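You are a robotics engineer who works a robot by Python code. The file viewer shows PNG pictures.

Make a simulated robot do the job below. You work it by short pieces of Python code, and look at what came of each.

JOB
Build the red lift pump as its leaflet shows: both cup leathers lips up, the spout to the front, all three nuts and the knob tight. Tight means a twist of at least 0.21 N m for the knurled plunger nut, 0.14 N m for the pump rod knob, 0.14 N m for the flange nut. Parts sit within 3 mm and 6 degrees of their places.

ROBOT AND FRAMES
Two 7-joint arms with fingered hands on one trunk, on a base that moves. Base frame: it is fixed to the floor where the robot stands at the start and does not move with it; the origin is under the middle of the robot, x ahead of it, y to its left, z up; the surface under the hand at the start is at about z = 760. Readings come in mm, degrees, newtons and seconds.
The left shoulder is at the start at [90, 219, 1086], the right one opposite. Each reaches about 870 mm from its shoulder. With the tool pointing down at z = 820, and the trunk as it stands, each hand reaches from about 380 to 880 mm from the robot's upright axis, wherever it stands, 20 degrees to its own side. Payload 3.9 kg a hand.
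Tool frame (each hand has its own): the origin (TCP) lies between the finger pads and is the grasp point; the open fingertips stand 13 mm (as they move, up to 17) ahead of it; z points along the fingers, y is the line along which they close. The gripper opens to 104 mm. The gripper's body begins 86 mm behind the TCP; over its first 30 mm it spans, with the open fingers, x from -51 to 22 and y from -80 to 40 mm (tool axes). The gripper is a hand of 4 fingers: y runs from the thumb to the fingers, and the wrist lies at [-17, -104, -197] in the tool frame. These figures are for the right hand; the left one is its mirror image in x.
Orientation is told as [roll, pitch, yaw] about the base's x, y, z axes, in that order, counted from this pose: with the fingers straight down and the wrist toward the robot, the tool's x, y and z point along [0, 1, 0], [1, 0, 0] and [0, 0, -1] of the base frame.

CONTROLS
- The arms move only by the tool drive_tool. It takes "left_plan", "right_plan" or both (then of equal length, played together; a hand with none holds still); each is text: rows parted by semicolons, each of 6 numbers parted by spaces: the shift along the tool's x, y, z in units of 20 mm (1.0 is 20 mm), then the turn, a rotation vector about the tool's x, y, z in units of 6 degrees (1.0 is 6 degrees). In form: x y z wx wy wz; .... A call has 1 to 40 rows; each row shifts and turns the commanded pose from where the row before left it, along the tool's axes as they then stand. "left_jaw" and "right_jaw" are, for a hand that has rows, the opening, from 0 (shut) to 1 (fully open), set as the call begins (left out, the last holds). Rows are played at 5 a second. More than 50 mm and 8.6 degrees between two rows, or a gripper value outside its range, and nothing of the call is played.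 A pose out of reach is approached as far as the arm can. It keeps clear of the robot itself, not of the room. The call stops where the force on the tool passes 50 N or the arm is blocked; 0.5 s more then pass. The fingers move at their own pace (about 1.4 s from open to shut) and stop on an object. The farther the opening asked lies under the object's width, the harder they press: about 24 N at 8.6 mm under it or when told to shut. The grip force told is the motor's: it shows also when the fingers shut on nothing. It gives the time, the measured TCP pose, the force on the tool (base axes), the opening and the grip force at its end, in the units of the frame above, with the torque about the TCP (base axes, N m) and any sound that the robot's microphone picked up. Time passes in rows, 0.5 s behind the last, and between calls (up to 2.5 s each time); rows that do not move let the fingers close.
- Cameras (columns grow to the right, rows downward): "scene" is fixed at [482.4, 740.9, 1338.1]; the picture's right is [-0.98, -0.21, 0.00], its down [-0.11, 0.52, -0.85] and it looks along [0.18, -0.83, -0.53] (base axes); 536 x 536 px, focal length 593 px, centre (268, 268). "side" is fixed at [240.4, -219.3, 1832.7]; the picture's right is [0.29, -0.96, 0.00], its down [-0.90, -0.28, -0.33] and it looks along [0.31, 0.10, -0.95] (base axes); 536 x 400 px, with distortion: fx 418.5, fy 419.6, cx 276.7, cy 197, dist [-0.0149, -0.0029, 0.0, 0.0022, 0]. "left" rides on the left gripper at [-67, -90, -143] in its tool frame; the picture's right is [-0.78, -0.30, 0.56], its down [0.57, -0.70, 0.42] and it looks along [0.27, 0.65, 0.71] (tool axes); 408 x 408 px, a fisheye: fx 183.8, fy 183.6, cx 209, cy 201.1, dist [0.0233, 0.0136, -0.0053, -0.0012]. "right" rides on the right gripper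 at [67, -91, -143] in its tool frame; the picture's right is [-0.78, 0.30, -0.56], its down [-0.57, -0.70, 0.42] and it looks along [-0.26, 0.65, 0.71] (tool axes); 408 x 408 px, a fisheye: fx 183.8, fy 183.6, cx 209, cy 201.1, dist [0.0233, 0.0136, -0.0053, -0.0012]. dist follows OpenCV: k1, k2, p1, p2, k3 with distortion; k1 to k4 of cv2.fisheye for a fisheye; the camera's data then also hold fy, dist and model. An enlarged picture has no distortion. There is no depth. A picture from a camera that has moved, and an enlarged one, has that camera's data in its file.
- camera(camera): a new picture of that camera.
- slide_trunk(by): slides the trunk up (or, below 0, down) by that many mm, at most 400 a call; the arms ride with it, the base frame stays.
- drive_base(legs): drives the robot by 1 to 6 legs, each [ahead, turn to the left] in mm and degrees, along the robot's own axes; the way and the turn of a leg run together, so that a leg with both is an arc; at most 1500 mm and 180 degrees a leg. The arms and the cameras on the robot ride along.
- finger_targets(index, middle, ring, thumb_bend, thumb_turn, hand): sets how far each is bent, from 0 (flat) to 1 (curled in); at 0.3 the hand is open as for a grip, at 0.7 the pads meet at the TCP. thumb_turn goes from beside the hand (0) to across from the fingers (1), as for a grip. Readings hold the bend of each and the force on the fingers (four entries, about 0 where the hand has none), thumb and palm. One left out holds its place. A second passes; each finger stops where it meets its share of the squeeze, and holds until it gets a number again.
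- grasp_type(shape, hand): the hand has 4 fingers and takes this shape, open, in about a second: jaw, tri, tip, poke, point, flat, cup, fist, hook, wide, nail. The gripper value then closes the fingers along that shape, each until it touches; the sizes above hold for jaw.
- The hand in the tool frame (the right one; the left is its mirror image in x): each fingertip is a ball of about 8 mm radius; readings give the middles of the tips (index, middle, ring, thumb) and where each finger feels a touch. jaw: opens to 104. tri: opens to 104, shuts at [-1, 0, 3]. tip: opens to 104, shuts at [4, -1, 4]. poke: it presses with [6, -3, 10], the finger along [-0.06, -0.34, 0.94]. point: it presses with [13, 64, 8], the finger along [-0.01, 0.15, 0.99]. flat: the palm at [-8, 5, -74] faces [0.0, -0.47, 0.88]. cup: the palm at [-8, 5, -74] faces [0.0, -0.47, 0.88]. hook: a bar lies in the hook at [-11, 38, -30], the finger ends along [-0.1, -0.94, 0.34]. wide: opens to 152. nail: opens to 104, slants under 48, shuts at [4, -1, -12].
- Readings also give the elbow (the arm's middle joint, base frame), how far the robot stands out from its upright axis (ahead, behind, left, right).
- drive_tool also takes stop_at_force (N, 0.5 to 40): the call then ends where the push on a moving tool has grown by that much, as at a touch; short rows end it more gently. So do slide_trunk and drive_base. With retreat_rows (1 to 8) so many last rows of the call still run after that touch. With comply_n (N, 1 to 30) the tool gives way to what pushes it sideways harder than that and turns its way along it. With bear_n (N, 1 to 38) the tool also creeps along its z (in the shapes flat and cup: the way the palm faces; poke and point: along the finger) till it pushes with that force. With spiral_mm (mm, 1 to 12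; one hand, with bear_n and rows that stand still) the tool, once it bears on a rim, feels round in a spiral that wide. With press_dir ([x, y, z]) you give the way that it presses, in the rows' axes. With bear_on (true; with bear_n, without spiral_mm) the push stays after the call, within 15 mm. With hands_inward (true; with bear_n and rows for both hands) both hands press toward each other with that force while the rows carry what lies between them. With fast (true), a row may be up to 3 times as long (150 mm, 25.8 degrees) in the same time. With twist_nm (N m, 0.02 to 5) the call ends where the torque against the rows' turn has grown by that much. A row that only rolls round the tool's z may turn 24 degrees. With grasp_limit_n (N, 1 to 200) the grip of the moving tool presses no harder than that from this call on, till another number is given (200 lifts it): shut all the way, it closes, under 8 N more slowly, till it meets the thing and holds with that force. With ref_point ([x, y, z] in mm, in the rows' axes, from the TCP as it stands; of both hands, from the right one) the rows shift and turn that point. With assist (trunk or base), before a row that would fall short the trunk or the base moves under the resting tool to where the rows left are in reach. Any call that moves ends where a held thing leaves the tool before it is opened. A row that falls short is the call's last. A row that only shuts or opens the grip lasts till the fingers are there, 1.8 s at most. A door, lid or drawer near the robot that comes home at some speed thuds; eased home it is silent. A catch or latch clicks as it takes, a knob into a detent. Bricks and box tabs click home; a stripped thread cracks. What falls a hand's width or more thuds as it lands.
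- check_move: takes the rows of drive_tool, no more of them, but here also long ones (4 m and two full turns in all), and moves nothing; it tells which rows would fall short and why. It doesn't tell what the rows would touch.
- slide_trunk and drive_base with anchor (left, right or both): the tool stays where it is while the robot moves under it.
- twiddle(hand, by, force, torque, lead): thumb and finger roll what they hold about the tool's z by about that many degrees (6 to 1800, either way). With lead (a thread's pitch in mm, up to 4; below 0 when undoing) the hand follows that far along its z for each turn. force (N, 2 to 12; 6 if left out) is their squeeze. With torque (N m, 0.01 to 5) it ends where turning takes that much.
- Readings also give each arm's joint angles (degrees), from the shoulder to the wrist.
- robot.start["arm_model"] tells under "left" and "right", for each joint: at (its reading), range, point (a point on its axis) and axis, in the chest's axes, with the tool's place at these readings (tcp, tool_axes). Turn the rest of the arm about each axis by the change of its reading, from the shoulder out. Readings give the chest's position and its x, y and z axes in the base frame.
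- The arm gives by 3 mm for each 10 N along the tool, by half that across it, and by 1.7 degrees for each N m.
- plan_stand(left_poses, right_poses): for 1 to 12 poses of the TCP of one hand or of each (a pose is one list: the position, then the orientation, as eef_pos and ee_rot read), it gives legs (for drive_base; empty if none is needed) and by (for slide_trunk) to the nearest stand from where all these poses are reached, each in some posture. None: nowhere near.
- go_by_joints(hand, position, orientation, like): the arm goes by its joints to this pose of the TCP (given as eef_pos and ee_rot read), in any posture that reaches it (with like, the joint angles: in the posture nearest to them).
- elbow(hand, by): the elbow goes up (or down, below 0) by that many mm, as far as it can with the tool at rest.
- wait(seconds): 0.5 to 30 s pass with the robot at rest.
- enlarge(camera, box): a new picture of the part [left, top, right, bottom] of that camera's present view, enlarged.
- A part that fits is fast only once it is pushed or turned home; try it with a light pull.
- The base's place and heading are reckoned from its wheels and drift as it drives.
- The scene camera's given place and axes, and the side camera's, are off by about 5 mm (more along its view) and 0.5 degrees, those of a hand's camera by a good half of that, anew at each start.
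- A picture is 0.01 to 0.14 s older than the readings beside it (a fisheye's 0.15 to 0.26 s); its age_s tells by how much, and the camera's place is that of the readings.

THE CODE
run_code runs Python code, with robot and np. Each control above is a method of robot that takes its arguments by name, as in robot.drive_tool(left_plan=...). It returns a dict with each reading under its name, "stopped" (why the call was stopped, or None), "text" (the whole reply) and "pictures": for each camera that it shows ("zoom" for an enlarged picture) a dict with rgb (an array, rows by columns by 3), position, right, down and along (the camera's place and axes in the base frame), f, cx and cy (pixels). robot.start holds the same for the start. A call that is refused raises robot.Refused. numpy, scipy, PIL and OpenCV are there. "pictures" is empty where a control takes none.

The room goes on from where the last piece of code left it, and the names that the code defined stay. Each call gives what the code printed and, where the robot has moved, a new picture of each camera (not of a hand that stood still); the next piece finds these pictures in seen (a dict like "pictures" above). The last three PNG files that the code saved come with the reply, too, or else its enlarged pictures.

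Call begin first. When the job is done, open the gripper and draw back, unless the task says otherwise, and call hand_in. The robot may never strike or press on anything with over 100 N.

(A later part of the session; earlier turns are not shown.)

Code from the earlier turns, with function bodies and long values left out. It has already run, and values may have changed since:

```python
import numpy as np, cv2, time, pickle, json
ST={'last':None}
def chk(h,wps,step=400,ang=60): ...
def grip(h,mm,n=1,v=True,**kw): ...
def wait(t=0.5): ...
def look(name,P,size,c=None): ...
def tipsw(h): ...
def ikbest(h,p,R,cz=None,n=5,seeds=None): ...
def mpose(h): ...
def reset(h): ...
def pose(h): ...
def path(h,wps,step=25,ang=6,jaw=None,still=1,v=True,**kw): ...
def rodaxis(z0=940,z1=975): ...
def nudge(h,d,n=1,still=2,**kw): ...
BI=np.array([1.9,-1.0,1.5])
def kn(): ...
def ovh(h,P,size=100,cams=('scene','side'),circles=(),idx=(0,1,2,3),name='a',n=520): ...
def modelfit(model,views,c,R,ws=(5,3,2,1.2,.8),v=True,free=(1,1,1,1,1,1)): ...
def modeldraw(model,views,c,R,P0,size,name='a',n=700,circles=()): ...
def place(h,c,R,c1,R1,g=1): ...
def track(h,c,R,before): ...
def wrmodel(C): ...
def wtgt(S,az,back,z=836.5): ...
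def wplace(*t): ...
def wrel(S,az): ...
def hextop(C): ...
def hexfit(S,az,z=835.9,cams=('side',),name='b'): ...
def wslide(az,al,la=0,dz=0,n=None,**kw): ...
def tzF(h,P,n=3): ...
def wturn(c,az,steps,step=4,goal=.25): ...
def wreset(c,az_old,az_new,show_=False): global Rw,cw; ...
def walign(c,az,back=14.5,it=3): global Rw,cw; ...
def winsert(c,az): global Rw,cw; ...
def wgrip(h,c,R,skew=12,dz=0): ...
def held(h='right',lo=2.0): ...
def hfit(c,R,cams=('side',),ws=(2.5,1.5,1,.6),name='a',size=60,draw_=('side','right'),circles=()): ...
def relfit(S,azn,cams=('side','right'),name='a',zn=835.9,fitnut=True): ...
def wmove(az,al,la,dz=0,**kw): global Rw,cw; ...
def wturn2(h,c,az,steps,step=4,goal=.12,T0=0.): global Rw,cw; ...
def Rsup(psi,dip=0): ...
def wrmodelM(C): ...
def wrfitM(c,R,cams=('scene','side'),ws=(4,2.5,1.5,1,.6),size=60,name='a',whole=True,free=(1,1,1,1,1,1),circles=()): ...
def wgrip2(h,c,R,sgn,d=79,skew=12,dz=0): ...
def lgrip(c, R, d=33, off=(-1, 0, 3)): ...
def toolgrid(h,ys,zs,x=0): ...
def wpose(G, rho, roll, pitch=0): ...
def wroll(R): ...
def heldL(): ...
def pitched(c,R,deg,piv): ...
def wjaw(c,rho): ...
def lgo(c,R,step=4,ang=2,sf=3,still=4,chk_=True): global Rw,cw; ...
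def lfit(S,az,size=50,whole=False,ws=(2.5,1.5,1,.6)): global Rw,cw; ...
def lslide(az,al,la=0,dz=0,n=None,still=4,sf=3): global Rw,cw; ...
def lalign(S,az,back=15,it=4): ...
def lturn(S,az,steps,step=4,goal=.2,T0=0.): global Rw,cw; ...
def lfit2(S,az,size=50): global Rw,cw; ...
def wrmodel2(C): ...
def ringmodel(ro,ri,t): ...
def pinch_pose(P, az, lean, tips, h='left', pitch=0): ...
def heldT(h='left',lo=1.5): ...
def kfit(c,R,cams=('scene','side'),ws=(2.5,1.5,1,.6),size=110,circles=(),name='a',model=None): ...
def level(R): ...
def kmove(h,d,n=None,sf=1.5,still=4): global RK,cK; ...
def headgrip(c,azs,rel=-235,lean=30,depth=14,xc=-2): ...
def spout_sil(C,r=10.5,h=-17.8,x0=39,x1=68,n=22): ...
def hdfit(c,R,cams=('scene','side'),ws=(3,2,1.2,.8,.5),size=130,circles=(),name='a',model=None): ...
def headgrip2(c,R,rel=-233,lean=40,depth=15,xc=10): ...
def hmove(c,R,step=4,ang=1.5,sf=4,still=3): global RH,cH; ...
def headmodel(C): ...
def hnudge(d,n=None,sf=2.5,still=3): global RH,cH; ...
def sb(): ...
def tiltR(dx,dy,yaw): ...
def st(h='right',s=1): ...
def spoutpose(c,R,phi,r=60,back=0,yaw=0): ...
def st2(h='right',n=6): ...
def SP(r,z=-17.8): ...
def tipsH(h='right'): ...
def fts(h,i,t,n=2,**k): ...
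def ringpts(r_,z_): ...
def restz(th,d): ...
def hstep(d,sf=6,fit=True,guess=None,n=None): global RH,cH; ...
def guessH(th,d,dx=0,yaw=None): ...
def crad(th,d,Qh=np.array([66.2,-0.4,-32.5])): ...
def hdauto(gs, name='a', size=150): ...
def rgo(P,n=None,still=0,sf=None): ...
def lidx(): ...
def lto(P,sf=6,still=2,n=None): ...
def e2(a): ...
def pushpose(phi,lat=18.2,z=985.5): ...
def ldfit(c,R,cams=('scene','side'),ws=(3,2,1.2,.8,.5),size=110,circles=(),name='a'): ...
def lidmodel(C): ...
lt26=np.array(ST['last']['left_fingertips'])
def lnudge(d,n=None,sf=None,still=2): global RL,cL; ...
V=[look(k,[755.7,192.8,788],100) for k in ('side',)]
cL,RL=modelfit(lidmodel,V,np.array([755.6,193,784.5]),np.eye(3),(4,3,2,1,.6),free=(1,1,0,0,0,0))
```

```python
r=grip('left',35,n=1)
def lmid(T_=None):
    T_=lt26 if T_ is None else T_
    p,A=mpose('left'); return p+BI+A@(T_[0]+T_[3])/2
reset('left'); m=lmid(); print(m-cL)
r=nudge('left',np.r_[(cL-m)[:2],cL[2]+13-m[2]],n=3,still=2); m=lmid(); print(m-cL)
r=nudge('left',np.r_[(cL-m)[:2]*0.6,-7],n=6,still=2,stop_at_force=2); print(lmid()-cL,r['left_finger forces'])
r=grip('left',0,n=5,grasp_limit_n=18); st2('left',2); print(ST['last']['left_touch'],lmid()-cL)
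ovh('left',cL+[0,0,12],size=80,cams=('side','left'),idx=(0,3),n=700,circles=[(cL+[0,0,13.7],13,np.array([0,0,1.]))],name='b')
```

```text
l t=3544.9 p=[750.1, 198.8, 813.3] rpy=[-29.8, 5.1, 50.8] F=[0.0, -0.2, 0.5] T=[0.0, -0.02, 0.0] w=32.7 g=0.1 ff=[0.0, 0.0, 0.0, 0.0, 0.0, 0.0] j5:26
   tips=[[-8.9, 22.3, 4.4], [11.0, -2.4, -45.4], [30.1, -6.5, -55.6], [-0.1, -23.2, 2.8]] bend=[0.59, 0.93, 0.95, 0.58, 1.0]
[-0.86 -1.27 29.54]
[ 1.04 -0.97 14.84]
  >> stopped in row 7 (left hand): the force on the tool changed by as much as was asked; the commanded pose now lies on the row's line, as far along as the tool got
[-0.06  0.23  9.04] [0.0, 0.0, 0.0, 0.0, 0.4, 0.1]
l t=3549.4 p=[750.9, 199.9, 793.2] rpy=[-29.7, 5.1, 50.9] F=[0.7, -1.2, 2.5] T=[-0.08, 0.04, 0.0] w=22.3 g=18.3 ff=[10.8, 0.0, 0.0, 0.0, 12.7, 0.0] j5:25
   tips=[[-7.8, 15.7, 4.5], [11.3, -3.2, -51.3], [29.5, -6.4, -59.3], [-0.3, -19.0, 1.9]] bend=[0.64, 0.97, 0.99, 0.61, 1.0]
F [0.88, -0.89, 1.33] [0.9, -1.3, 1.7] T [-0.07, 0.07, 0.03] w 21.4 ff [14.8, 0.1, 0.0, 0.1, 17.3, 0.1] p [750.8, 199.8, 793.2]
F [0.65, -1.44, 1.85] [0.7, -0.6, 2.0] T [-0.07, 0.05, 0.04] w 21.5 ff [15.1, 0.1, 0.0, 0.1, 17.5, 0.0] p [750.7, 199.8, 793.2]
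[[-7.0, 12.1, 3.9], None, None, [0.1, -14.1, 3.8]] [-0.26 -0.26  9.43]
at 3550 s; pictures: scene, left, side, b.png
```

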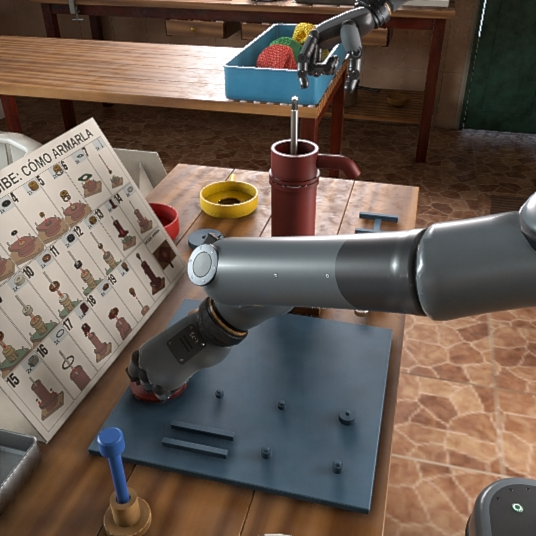

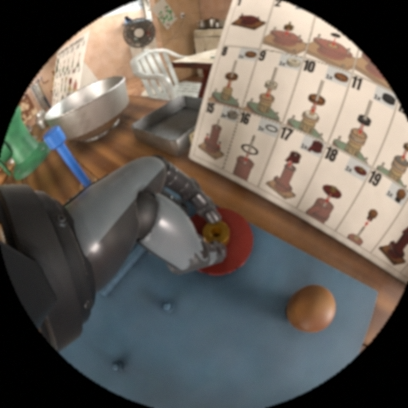

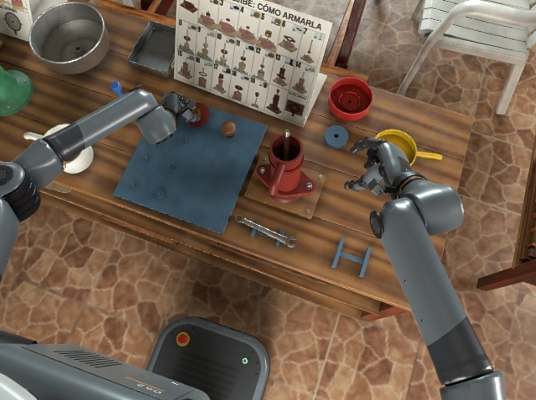

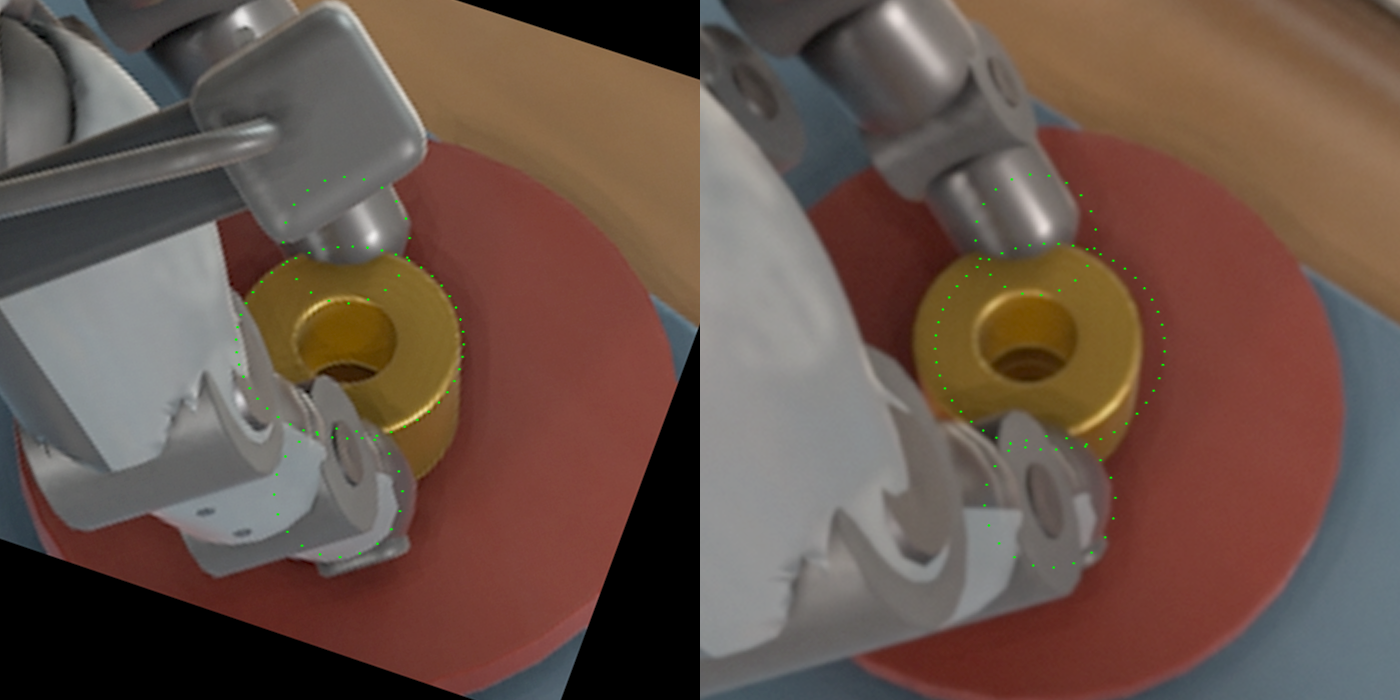

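```python
r=lnudge([0,0,12],n=4,still=3)
st2('left',4); print(ST['last']['left_touch'],ST['last']['left_fingertips'])
cL,RL=ldfit(cL,RL,cams=('side','left')); print(lmid()-cL)
```

```text
None F [0.12, 0.24, -3.15] ff [15.7, 0.0, 0.0, 0.0, 15.9, 0.0] w 19.7
F [-0.03, 0.01, -3.17] [-1.2, 0.0, -3.2] T [0.01, -0.04, 0.03] w 20.7 ff [15.9, 0.0, 0.0, 0.0, 16.0, 0.0] p [751.3, 199.3, 803.9]
F [-0.04, -0.08, -3.46] [-0.3, 0.3, -3.3] T [0.01, 0.03, 0.01] w 20.7 ff [16.1, 0.0, 0.1, 0.0, 16.1, 0.0] p [751.2, 199.4, 803.8]
F [-0.17, -0.14, -3.17] [0.3, -0.4, -3.6] T [0.02, -0.01, -0.01] w 20.7 ff [16.0, 0.0, 0.0, 0.0, 16.0, 0.0] p [751.2, 199.4, 803.8]
F [0.25, 0.33, -3.15] [-0.4, -0.3, -2.3] T [0.01, -0.01, 0.02] w 20.7 ff [16.0, 0.0, 0.0, 0.1, 15.9, 0.1] p [751.2, 199.5, 803.8]
[[-7.2, 11.7, 4.8], None, None, [-1.1, -13.6, 2.2]] [[-7.8, 15.7, 4.5], [11.2, -2.0, -57.4], [30.2, -3.9, -64.0], [1.2, -18.3, 1.5]]
fit c [758.15 197.29 791.23] tilt(dx,dy deg) [-0.6  -2.38] yaw -0.07 n 355 med 0.11
[-1.5  -3.33 13.3 ]
at 3554 s; pictures: scene, left, side, a.png
```

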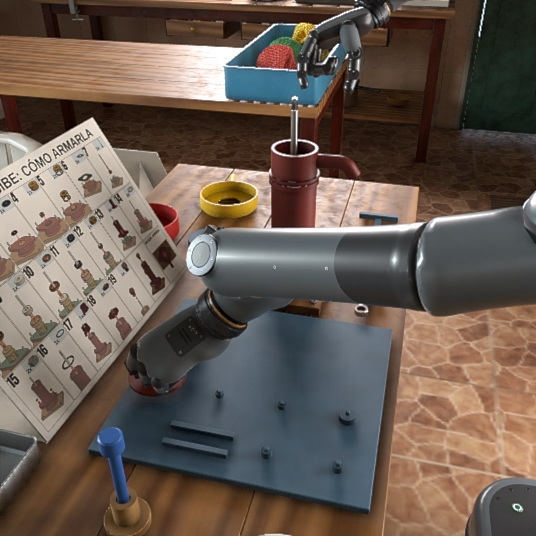

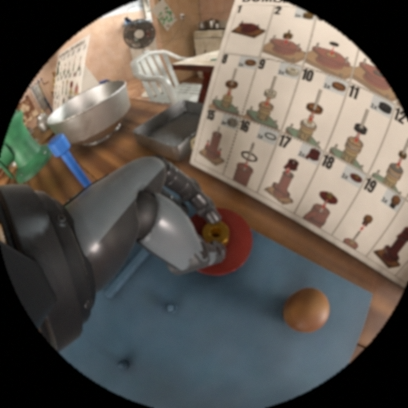

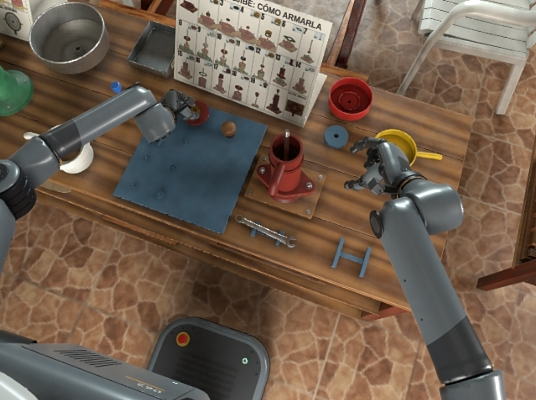

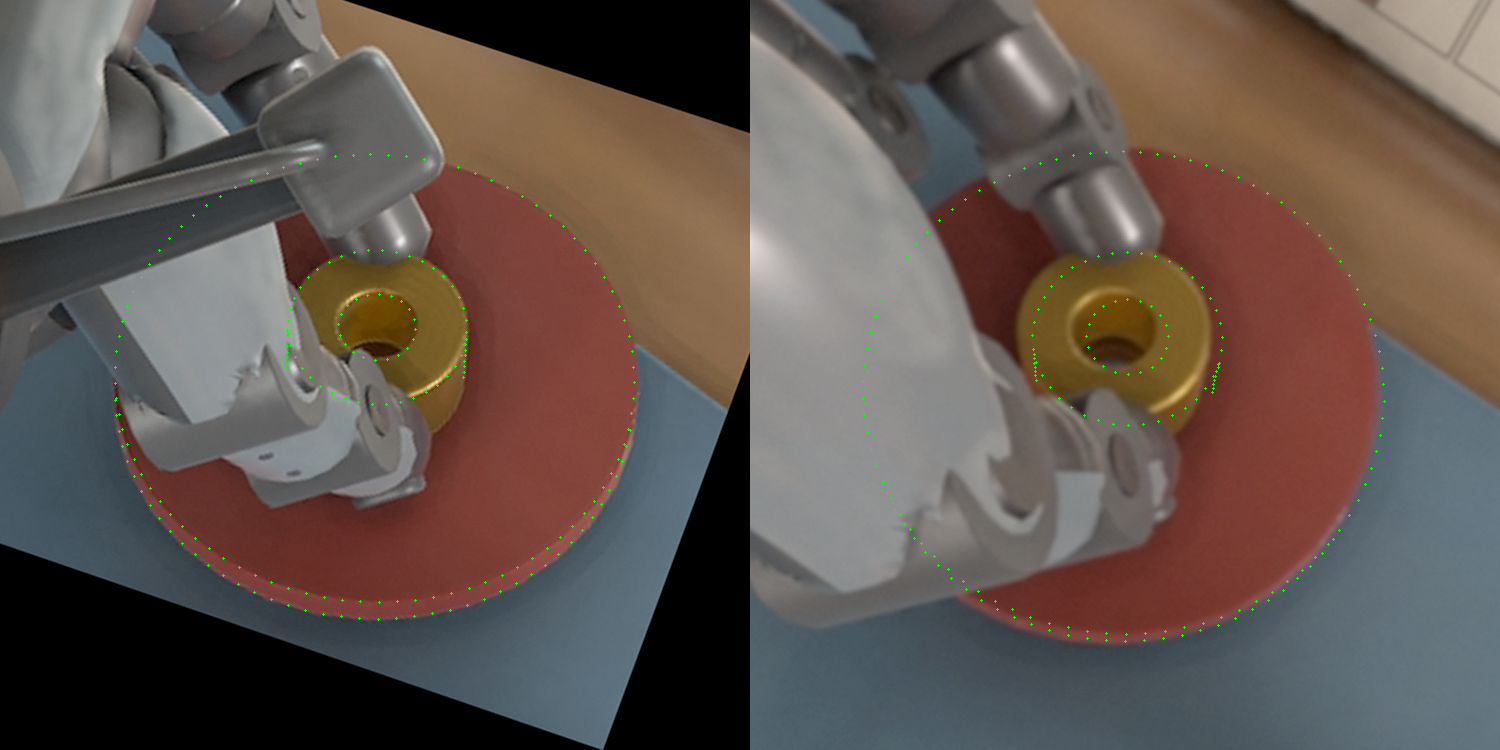

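```python
def ldmove(c,R,step=12,ang=3,sf=None,still=2):
    global cL,RL
    bf=pose('left'); w_=[place('left',cL,RL,c,R)]; t_=chk('left',w_); assert 'every row' in t_,t_
    kw={} if sf is None else dict(stop_at_force=sf)
    r=path('left',w_,step=step,ang=ang,still=still,v=False,**kw); cL,RL=track('left',cL,RL,bf)
    print(r['stopped'],'F',r.get('left_mean force'),'ff',r['left_finger forces'],'w',r['left_gripper_width']); assert heldT('left',4); return r
cL=lmid()-[0,0,9.8]; RL=np.eye(3)
r=ldmove(cL+[-25,0,25],RL,step=8,still=0)
r=ldmove([650,40,830],RL,step=14)
cL,RL=ldfit(cL,RL,cams=('scene','side'),ws=(5,3,2,1.2,.8,.5)); print(lmid()-cL)
```

```text
None F None ff [16.4, 0.0, 0.0, 0.0, 16.5, 0.0] w 20.8
None F [-0.25, 0.34, -3.12] ff [16.2, 0.0, 0.0, 0.0, 16.2, 0.0] w 20.8
fit c [649.49  41.34 830.48] tilt(dx,dy deg) [ 0.46 -0.8 ] yaw 0.06 n 352 med 0.06
[ 0.37 -0.87 10.85]
at 3559 s; pictures: scene, left, side, a.png
```

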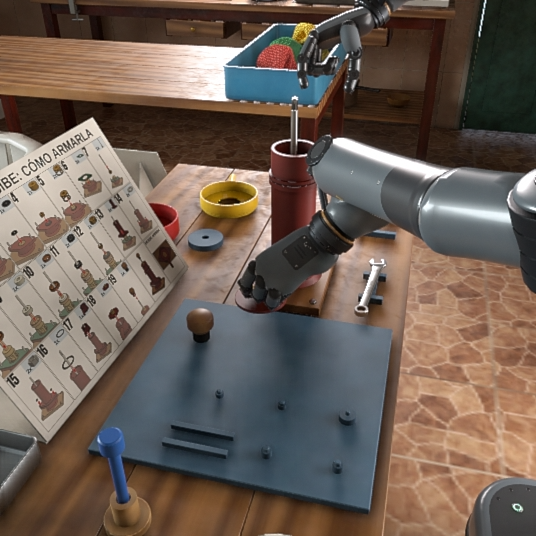

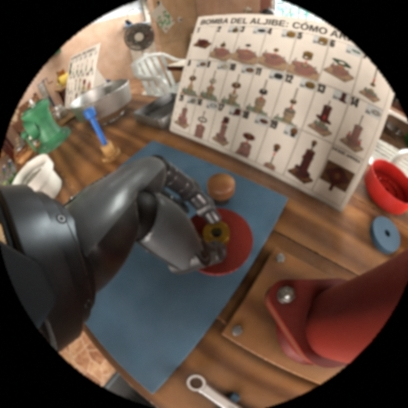

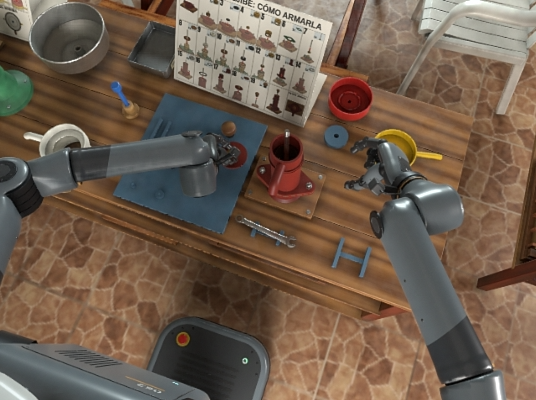

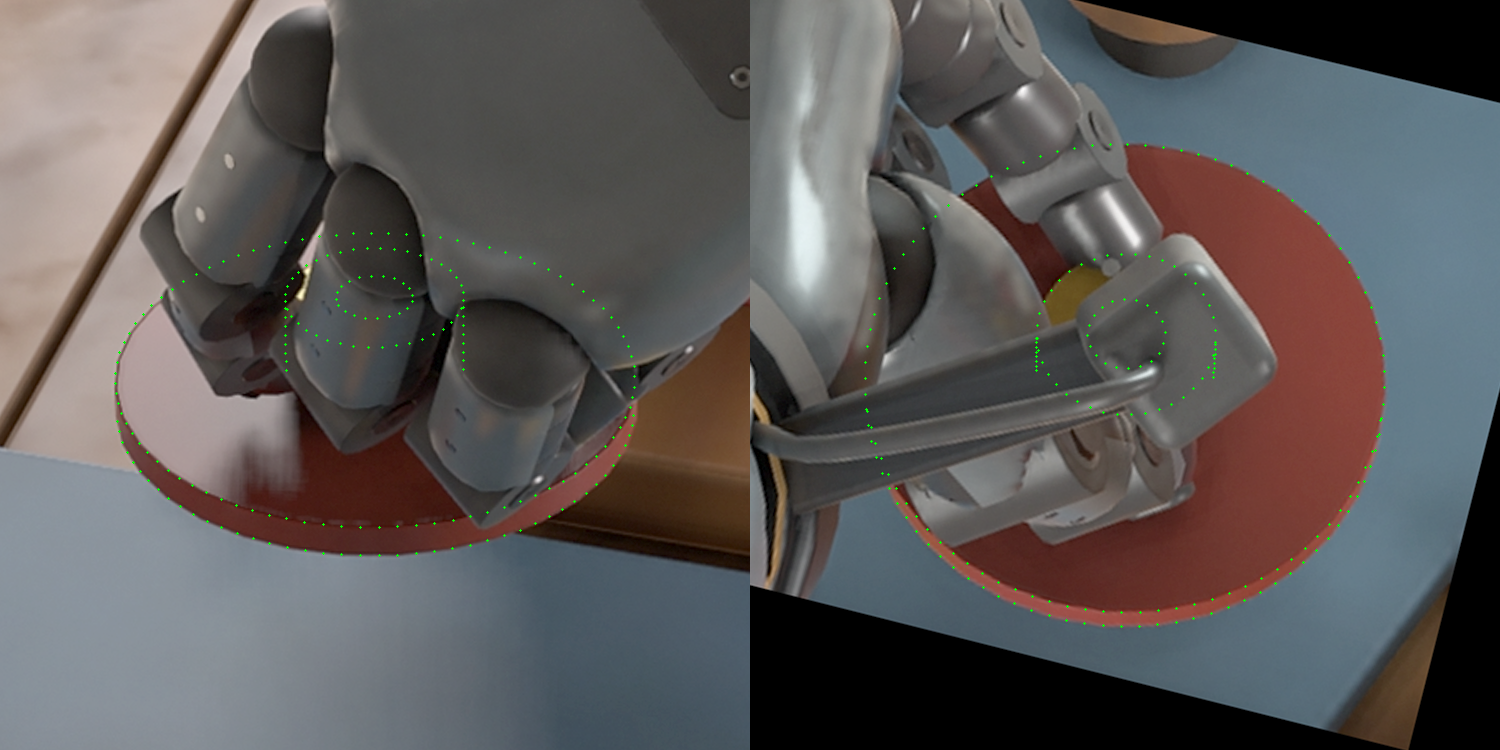

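```python
r=ldmove([650,85,788],level(RL),step=10)
RA=np.array([629.2,-111.1])
r=grip('right',10,n=2,grasp_limit_n=8); rt10=np.array(ST['last']['right_fingertips'])
r=grip('right',34,n=1)
for az,ln in ((0,80),(-20,80),(-40,85),(-48,86)):
    p_,A_=pinch_pose([*RA,1042],az,ln,rt10,'right')
    o=ikbest('right',p_,A_,seeds=[ST['last']['right_joint angles']])
    print(az,ln,(p_+A_@[-17,-104,-197]).round(0),[(round(m),np.round(q).astype(int).tolist(),np.round(el).astype(int).tolist()) for m,q,el in o[:1]],[(p_+BI+A_@t).round(0).tolist() for t in rt10[1:3]])
print(ST['last']['right_joint angles'])
```

```text
None F [-0.21, -0.15, -3.38] ff [16.2, 0.1, 0.0, 0.1, 16.2, 0.0] w 20.8
r t=3562.5 p=[601.5, -260.3, 1058.8] rpy=[34.7, 0.3, -0.1] F=[0.4, -0.3, -0.5] T=[0.0, -0.04, 0.04] w=11.4 g=0.0 ff=[0.0, 0.0, 0.1, 0.0, 0.1, 0.0] j4:30
   tips=[[7.4, 8.3, 2.8], [-11.1, -4.3, -47.0], [-30.1, -6.9, -54.7], [1.1, -11.6, 2.5]] bend=[0.71, 0.94, 0.96, 0.65, 1.0]
r t=3563.3 p=[601.5, -260.3, 1058.8] rpy=[34.7, 0.3, -0.1] F=[0.0, -0.3, -1.4] T=[0.01, -0.01, -0.03] w=33.7 g=0.1 ff=[0.0, 0.0, 0.1, 0.0, 0.1, 0.1] j4:30
   tips=[[9.0, 24.2, 3.5], [-11.5, -4.3, -45.8], [-29.9, -6.8, -54.0], [-0.4, -24.3, 3.3]] bend=[0.57, 0.93, 0.95, 0.58, 1.0]
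0 80 [ 520. -303. 1086.] [(36, [34, 67, -41, 108, 102, -20, 67], [212, -468, 1134])] [[621.0, -162.0, 1037.0], [613.0, -173.0, 1021.0]]
-20 80 [ 461. -255. 1086.] [(26, [12, 40, -23, 118, 32, -36, 110], [154, -400, 999])] [[604.0, -157.0, 1037.0], [593.0, -164.0, 1021.0]]
-40 85 [ 419. -192. 1069.] [(26, [2, 9, -19, 118, -6, -42, 116], [109, -259, 929])] [[591.0, -145.0, 1033.0], [578.0, -146.0, 1016.0]]
-48 86 [ 410. -162. 1065.] [(24, [0, 1, -20, 115, -22, -42, 124], [99, -219, 926])] [[586.0, -139.0, 1032.0], [574.0, -139.0, 1015.0]]
[49.9, 93.5, -52.5, 114.1, 100.3, -33.5, 42.9]
at 3563 s; pictures: scene, right, left, side
```

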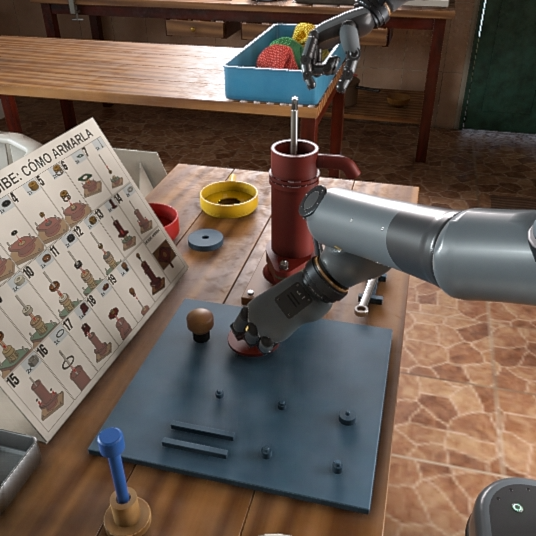

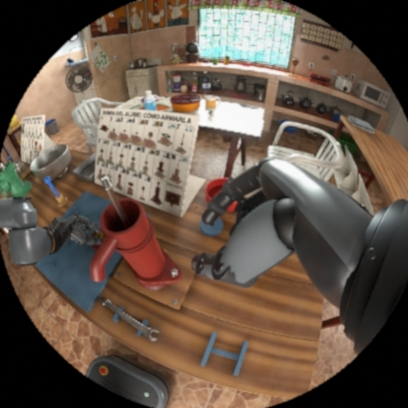

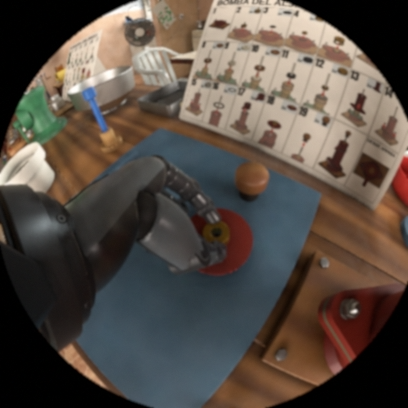

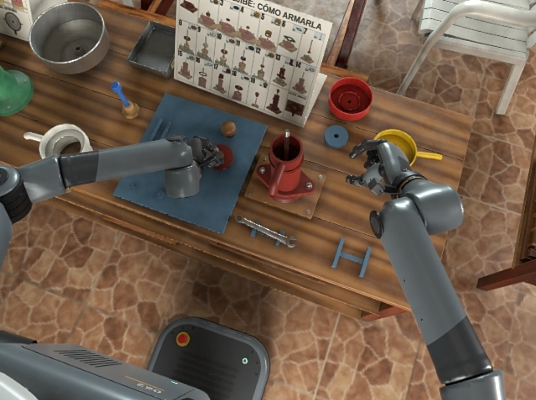

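```python
rt10=np.array([[7.7,12.5,3.5],[-11.4,-2.9,-45.6],[-29.7,-6.8,-54.2],[0.2,-13,3.1]])
pR,AR=pinch_pose([*RA,1045],0,65,rt10,'right')
w_=[(pR-AR[:,2]*70,AR),(pR-AR[:,2]*20,AR)]; t_=chk('right',w_+[(pR,AR)]); assert 'every row' in t_,t_
r=path('right',w_,step=20,still=0)
r=path('right',[(pR,AR)],step=7,still=3,stop_at_force=3)
print(tipsw('right')[[0,3]]+BI)
fts('right',0.64,0.64,n=0)
fts('right',0.70,0.70,n=5); print(ST['last']['left_finger forces'])
ovh('right',[*RA,1045],size=80,cams=('scene','side','right'),idx=(0,3),n=600,name='b')
```

```text
r t=3565.5 p=[625.8, -133.4, 1048.1] rpy=[64.0, 14.6, -7.7] F=[-0.4, -0.2, -0.6] T=[0.02, -0.01, 0.03] w=34.1 g=0.0 ff=[0.0, 0.1, 0.1, 0.0, 0.1, 0.1] j4:31
r t=3567.0 p=[627.4, -114.5, 1040.7] rpy=[63.9, 14.6, -7.7] F=[-0.5, -0.4, 0.2] T=[-0.01, -0.04, 0.01] w=34.1 g=0.0 ff=[0.1, 0.0, 0.0, 0.0, 0.0, 0.0] j4:31
[[ 654.45 -112.   1042.92]
 [ 604.2  -110.29 1047.65]]
ft 0.64 0.64 tips [[7.4, 17.3, 4.2], [2.2, -15.9, 2.9]] gap 33.6 bend [0.62, 0.93, 0.95, 0.63, 1.0] w 19.5 ff [0.0, 0.1, 0.0, 0.1, 0.1, 0.0] F [-0.7, 0.7, 0.4]
ft 0.7 0.7 tips [[7.3, 10.5, 4.9], [3.4, -11.0, 3.5]] gap 21.9 bend [0.66, 0.93, 0.95, 0.7, 1.0] w 7.3 ff [0.1, 0.0, 0.0, 0.1, 0.1, 0.1] F [-1.3, -0.3, 1.2]
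F [-0.58, 0.35, 0.37] [-0.2, -0.2, 0.5] T [-0.02, -0.01, -0.01] w 6.3 ff [1.1, 0.0, 0.0, 0.1, 1.5, 0.1] p [626.4, -115.2, 1041.9]
F [-0.75, -0.8, 1.22] [0.5, 0.5, 1.0] T [0.0, 0.02, 0.01] w 1.6 ff [0.0, 0.1, 0.1, 0.0, 0.0, 0.1] p [627.4, -115.9, 1041.9]
F [-0.09, -1.18, 0.83] [-0.8, -0.1, 0.2] T [-0.02, 0.02, 0.05] w 4.6 ff [0.1, 0.0, 0.0, 0.0, 0.1, 0.0] p [627.0, -115.8, 1042.0]
F [0.01, -0.5, 0.28] [0.4, -1.0, 0.3] T [0.0, -0.01, 0.0] w 4.2 ff [0.7, 0.0, 0.0, 0.1, 0.8, 0.1] p [628.1, -114.7, 1040.3]
F [-0.2, -1.05, 1.05] [0.2, -1.1, 0.8] T [-0.02, -0.02, 0.03] w 2.4 ff [0.0, 0.0, 0.0, 0.1, 0.0, 0.0] p [627.8, -115.9, 1041.5]
[0.0, 0.0, 0.0, 0.1, 0.1, 0.0]
at 3577 s; pictures: scene, right, left, side, b.png
```

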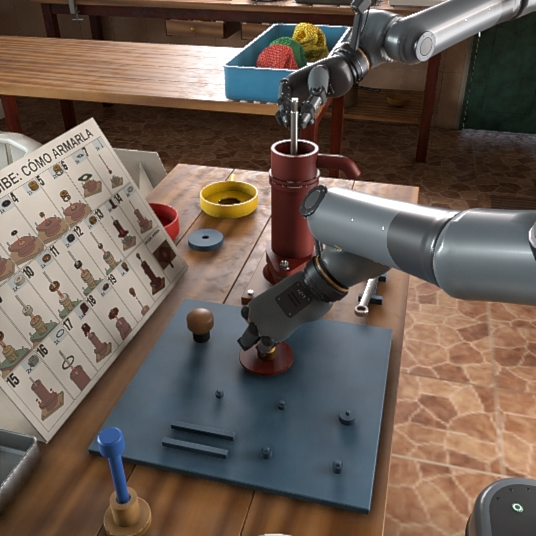

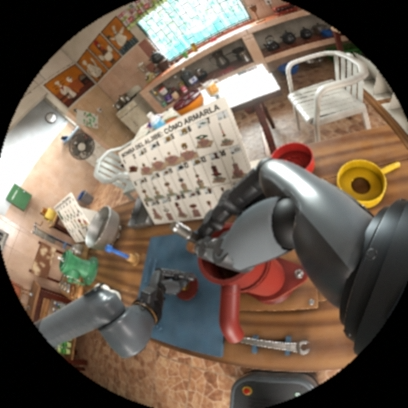

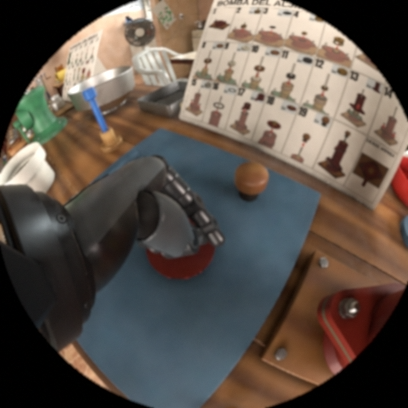

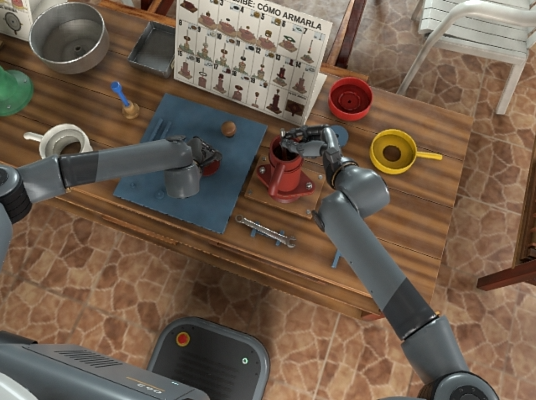

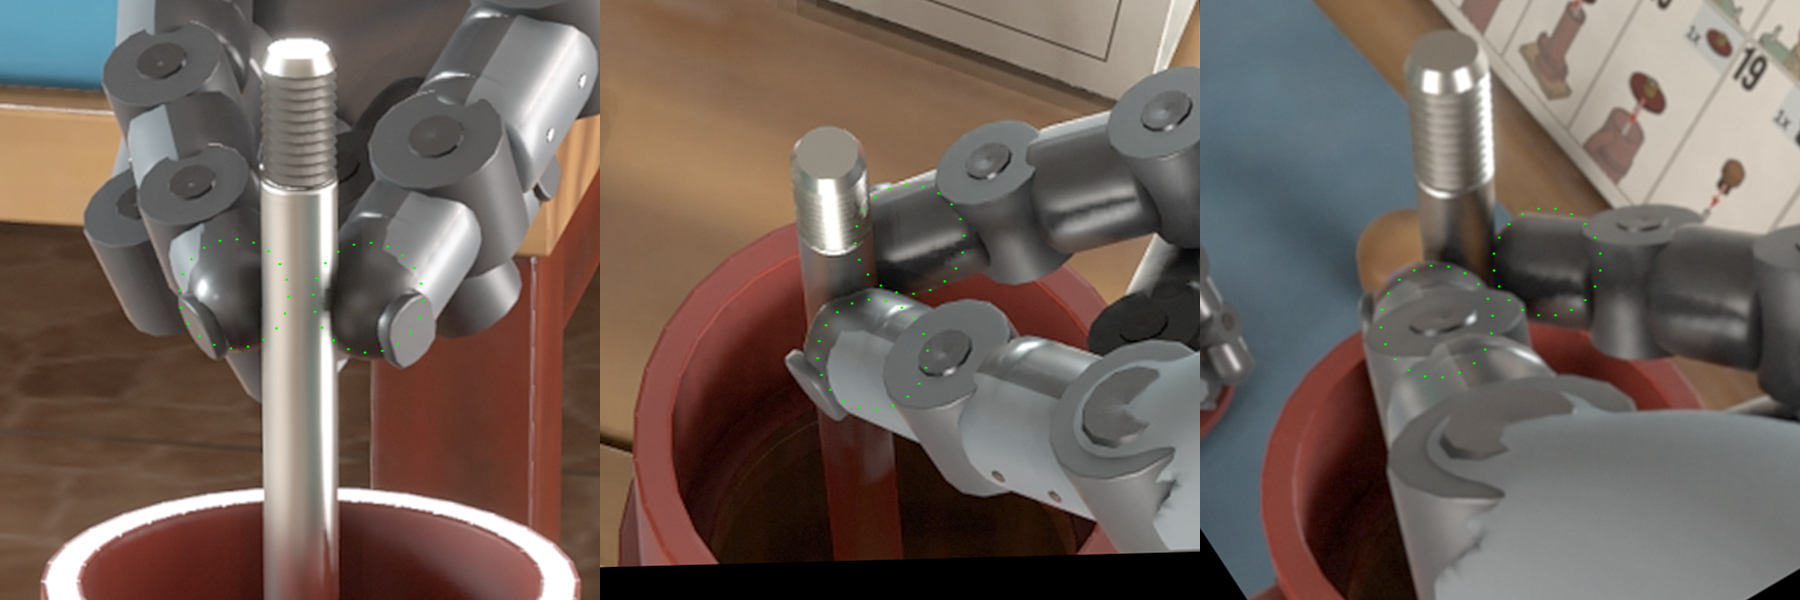

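```python
print(ST['last']['left_fingertips'],ST['last']['left_gripper_width'],ST['last']['left_contact_force'])
r=grip('right',34,n=1)
reset('left'); r=nudge('left',[0,0,14],n=2,still=0); r=grip('left',44,n=2); r=nudge('left',[0,0,25],n=2,still=2)
cL,RL=ldfit(np.array([630,102,784.5]),np.eye(3),ws=(8,6,4,2,1.2,.8,.5),size=140); print(rodaxis(1012,1032))
```

```text
[[-7.3, -0.7, 2.4], [11.6, -0.4, -48.9], [30.2, -7.2, -59.2], [8.1, -1.6, 0.4]] 0.0 [1.2, -1.2, 0.0]
  >> stopped in row 1 (left hand): the held thing left the tool; the commanded pose is now the measured one
r t=3578.0 p=[627.1, -115.2, 1040.3] rpy=[63.9, 14.7, -7.8] F=[-0.7, 0.5, 0.1] T=[0.01, 0.02, -0.01] w=28.4 g=0.1 ff=[0.0, 0.0, 0.0, 0.1, 0.1, 0.1] j4:31 STOP=stopped in row 1 (left hand): the held thing left the tool; the commanded pose is now the measured one
   tips=[[9.6, 24.2, 4.2], [-11.5, -4.3, -45.8], [-29.9, -6.8, -54.0], [-0.1, -24.8, 2.6]] bend=[0.58, 0.93, 0.95, 0.6, 1.0]
l t=3580.7 p=[645.4, 89.1, 811.8] rpy=[-30.8, 5.3, 50.6] F=[0.2, 0.1, 0.4] T=[-0.03, 0.0, 0.02] w=43.4 g=0.1 ff=[0.0, 0.0, 0.1, 0.0, 0.1, 0.1] j5:12
   tips=[[-8.5, 29.0, 4.3], [10.8, -4.0, -46.2], [29.4, -7.2, -54.0], [-0.1, -31.1, 2.2]] bend=[0.53, 0.93, 0.95, 0.53, 1.0]
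fit c [625.44 106.2  783.79] tilt(dx,dy deg) [ 5.12 18.27] yaw -1.88 n 297 med 0.13
axis [ 628.2  -111.96] [0.1  0.25]
[ 628.2  -111.96]
at 3582 s; pictures: scene, right, left, side, a.png
```

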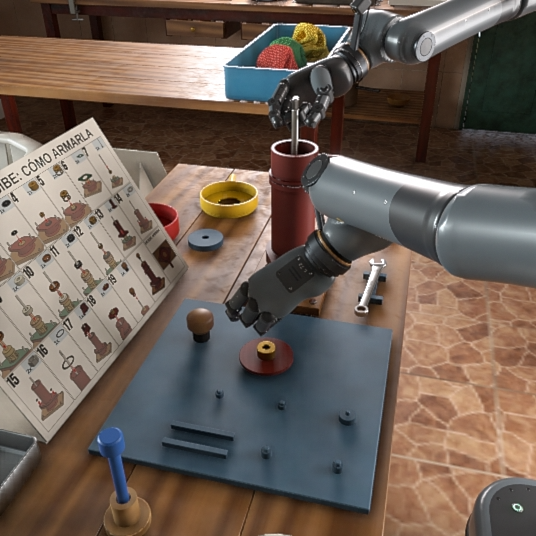

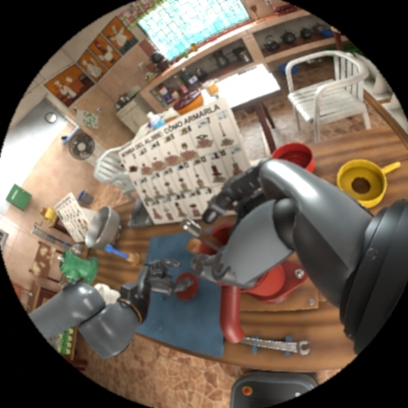

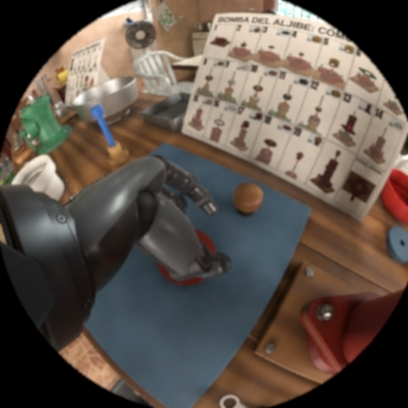

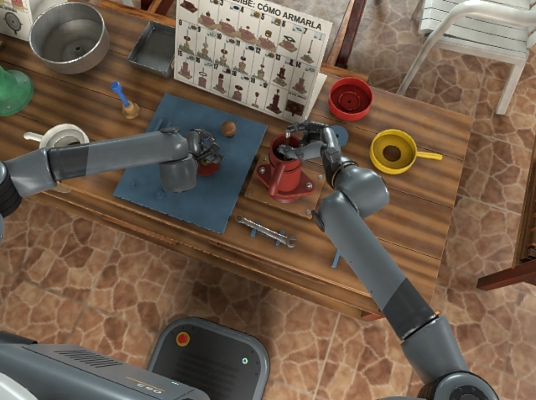

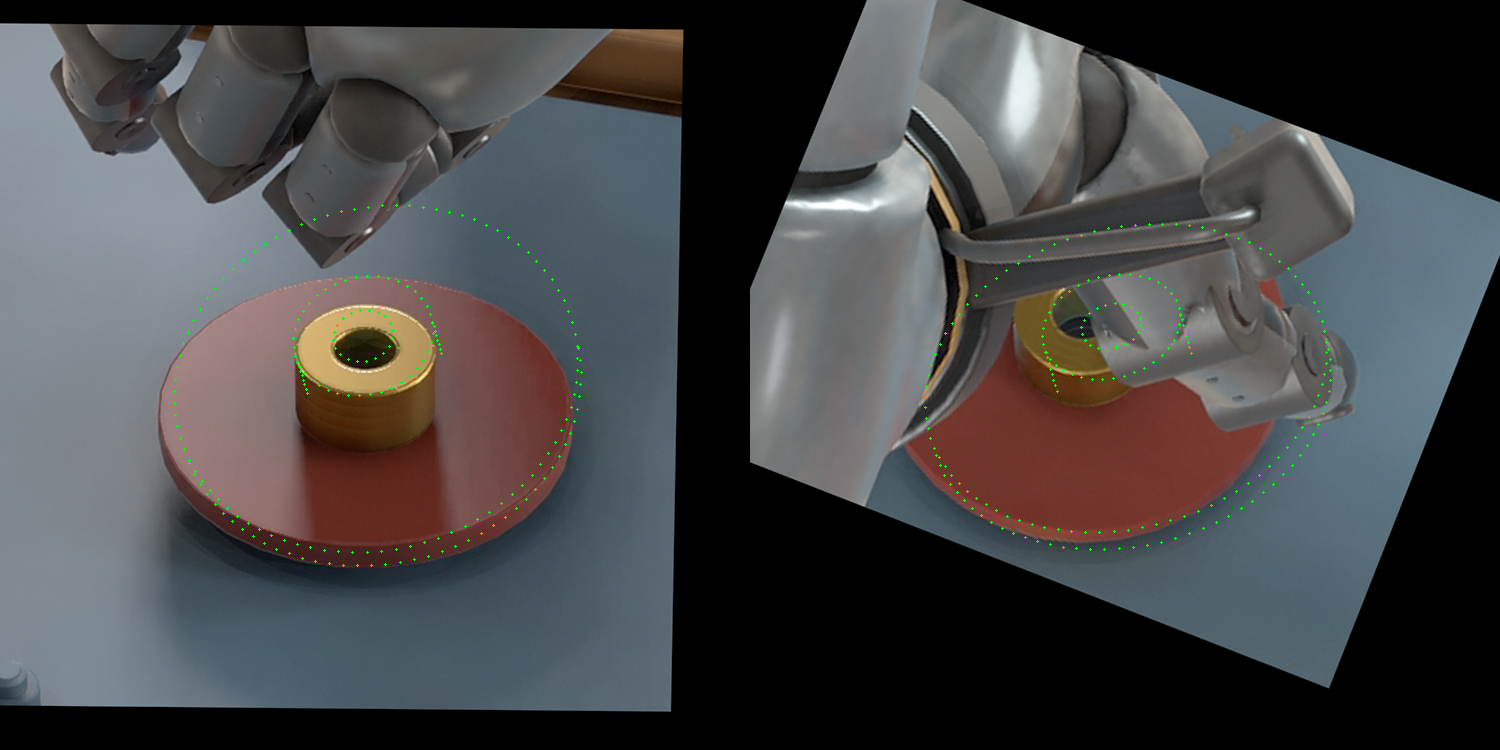

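```python
def ldflat(c0,cams=('scene','side'),ws=(6,4,3,2,1,.6)):
    V=[look(k,c0,130) for k in cams]
    c,R=modelfit(lidmodel,V,np.array(c0,float),np.eye(3),ws,free=(1,1,0,0,0,0)); modeldraw(lidmodel,V,c,R,c,110,name='a',n=600); return c,R
cL,RL=ldflat([626,116,784.5])
pB,AB=pinch_pose(cL+[0,0,8.5],40,30,lt26,'left')
w_=[(pB+[0,0,35],AB),(pB+[0,0,6],AB)]; t_=chk('left',w_); assert 'every row' in t_,t_
r=path('left',w_,step=12,still=1,jaw=38/104)
r=nudge('left',[0,0,-9],n=6,still=1,stop_at_force=3)
r=nudge('left',[0,0,-3],n=2,still=2)
def st3(n=5):
    for i in range(n):
        r=wait(0.5); print('L',r['left_mean force'],r['left_contact_force'],[r['left_finger forces'][k] for k in (0,4)],r['left_eef_pos'],'| R',r['right_contact_force'],[r['right_finger forces'][k] for k in (0,1,2,4)],r['right_gripper_width'])
st3(4)
print('--- right touches the rod')
fts('right',0.69,0.69,n=0); st3(8)
print('--- right lets go')
r=grip('right',34,n=1,v=False); st3(8)
```

```text
fit c [624.97 116.05 784.5 ] tilt(dx,dy deg) [0. 0.] yaw 0.0 n 405 med 0.1
l t=3583.5 p=[618.4, 121.9, 797.1] rpy=[-29.7, 5.0, 50.8] F=[0.1, 1.1, -0.2] T=[0.03, 0.0, 0.01] w=39.3 g=0.1 ff=[0.0, 0.1, 0.1, 0.0, 0.0, 0.0] j5:11
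  >> stopped in row 6 (left hand): the force on the tool changed by as much as was asked; the commanded pose now lies on the row's line, as far along as the tool got
L [-1.11, 0.7, 4.58] [-1.9, 0.7, 4.8] [3.8, 1.3] [618.9, 122.4, 792.7] | R [-0.8, -0.2, 0.0] [0.1, 0.0, 0.0, 0.1] 33.4
L [-1.25, 0.98, 5.79] [-1.9, 1.0, 5.4] [1.2, 4.6] [618.6, 122.3, 792.9] | R [0.4, 0.6, -0.5] [0.0, 0.0, 0.1, 0.1] 33.4
L [-0.85, 0.97, 6.11] [-1.3, 1.4, 7.2] [2.5, 4.1] [618.5, 122.6, 793.0] | R [-0.3, -0.2, 0.0] [0.0, 0.0, 0.1, 0.0] 33.4
L [-1.03, 1.09, 6.05] [-1.4, 1.6, 6.7] [4.9, 0.8] [618.9, 121.1, 792.4] | R [0.0, -0.7, 0.7] [0.0, 0.0, 0.0, 0.0] 33.4
--- right touches the rod
ft 0.69 0.69 tips [[7.8, 18.6, 3.9], [3.0, -11.6, 2.0]] gap 30.6 bend [0.62, 0.93, 0.95, 0.67, 1.0] w 15.2 ff [0.0, 0.0, 0.0, 0.1, 0.7, 0.1] F [-0.2, -0.2, -0.1]
L [-1.17, 1.01, 5.36] [-0.2, 1.0, 5.4] [3.3, 2.1] [619.1, 120.9, 792.7] | R [-0.8, 0.5, -1.0] [0.0, 0.1, 0.1, 0.1] 10.6
L [-0.53, -0.29, 4.6] [-0.4, -0.1, 5.0] [3.2, 1.4] [619.8, 120.6, 792.4] | R [-0.6, -0.7, 0.2] [0.5, 0.0, 0.0, 0.9] 8.1
L [-1.06, -0.54, 5.38] [1.8, -0.9, 2.1] [0.1, 0.1] [619.7, 120.7, 792.8] | R [-0.1, 0.2, 0.2] [0.3, 0.0, 0.0, 0.1] 5.2
L [-0.23, 0.6, 6.32] [1.4, 0.4, 2.1] [0.1, 0.0] [619.0, 122.8, 792.2] | R [0.1, -0.7, 0.1] [0.0, 0.1, 0.0, 0.2] 4.4
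L [-0.76, 1.76, 6.81] [-1.6, 1.9, 5.8] [4.2, 2.5] [619.1, 122.8, 792.2] | R [-1.2, -0.6, 0.6] [0.1, 0.0, 0.0, 0.0] 5.4
L [-0.39, 1.3, 5.95] [0.1, 2.0, 5.7] [2.3, 3.4] [619.2, 122.6, 791.7] | R [1.2, 0.1, -0.3] [0.0, 0.1, 0.1, 0.1] 5.4
L [0.01, 1.12, 6.25] [-0.8, 1.3, 4.9] [0.2, 0.2] [619.7, 123.4, 791.4] | R [-0.4, -0.2, 0.1] [0.0, 0.0, 0.1, 0.1] 5.5
L [-0.04, 1.0, 5.95] [-0.4, 1.9, 5.3] [4.4, 1.4] [619.8, 123.5, 791.7] | R [0.1, -0.3, 0.3] [0.0, 0.0, 0.0, 0.1] 5.5
--- right lets go
L [-0.66, 1.28, 5.62] [0.4, 2.0, 6.0] [3.8, 1.7] [619.6, 123.5, 791.5] | R [0.8, -0.3, -0.9] [0.0, 0.0, 0.0, 0.0] 33.8
L [-0.71, 1.03, 5.42] [-0.8, 1.7, 5.5] [3.8, 1.9] [619.6, 123.5, 791.5] | R [0.9, -0.5, -0.6] [0.1, 0.1, 0.0, 0.1] 33.8
L [-0.29, 1.36, 6.34] [-0.5, 1.6, 7.7] [0.6, 6.4] [617.5, 122.9, 790.9] | R [0.5, 0.0, -0.5] [0.1, 0.0, 0.0, 0.0] 33.8
L [0.13, 0.92, 6.07] [-1.0, 0.1, 6.5] [3.6, 2.4] [617.9, 123.0, 790.6] | R [-0.2, 0.7, 0.3] [0.0, 0.0, 0.1, 0.0] 33.8
L [-0.19, 0.93, 6.11] [0.2, 0.9, 5.7] [2.6, 3.4] [617.8, 122.8, 790.6] | R [-0.3, -0.2, 0.0] [0.1, 0.0, 0.0, 0.1] 33.8
L [0.12, 0.84, 6.21] [0.0, 0.4, 5.9] [3.3, 2.5] [617.8, 122.8, 790.5] | R [0.3, -0.3, 0.0] [0.1, 0.0, 0.1, 0.0] 33.8
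L [-0.53, 1.15, 6.82] [-0.9, 1.1, 7.9] [1.3, 5.2] [617.4, 123.0, 790.8] | R [0.7, -0.1, -0.4] [0.0, 0.0, 0.1, 0.0] 33.8
L [-0.34, 1.14, 6.12] [-0.3, 0.6, 6.6] [1.8, 4.8] [617.4, 123.0, 790.8] | R [-0.5, 0.0, 0.0] [0.0, 0.0, 0.1, 0.1] 33.8
at 3599 s; pictures: scene, left, side, a.png
```

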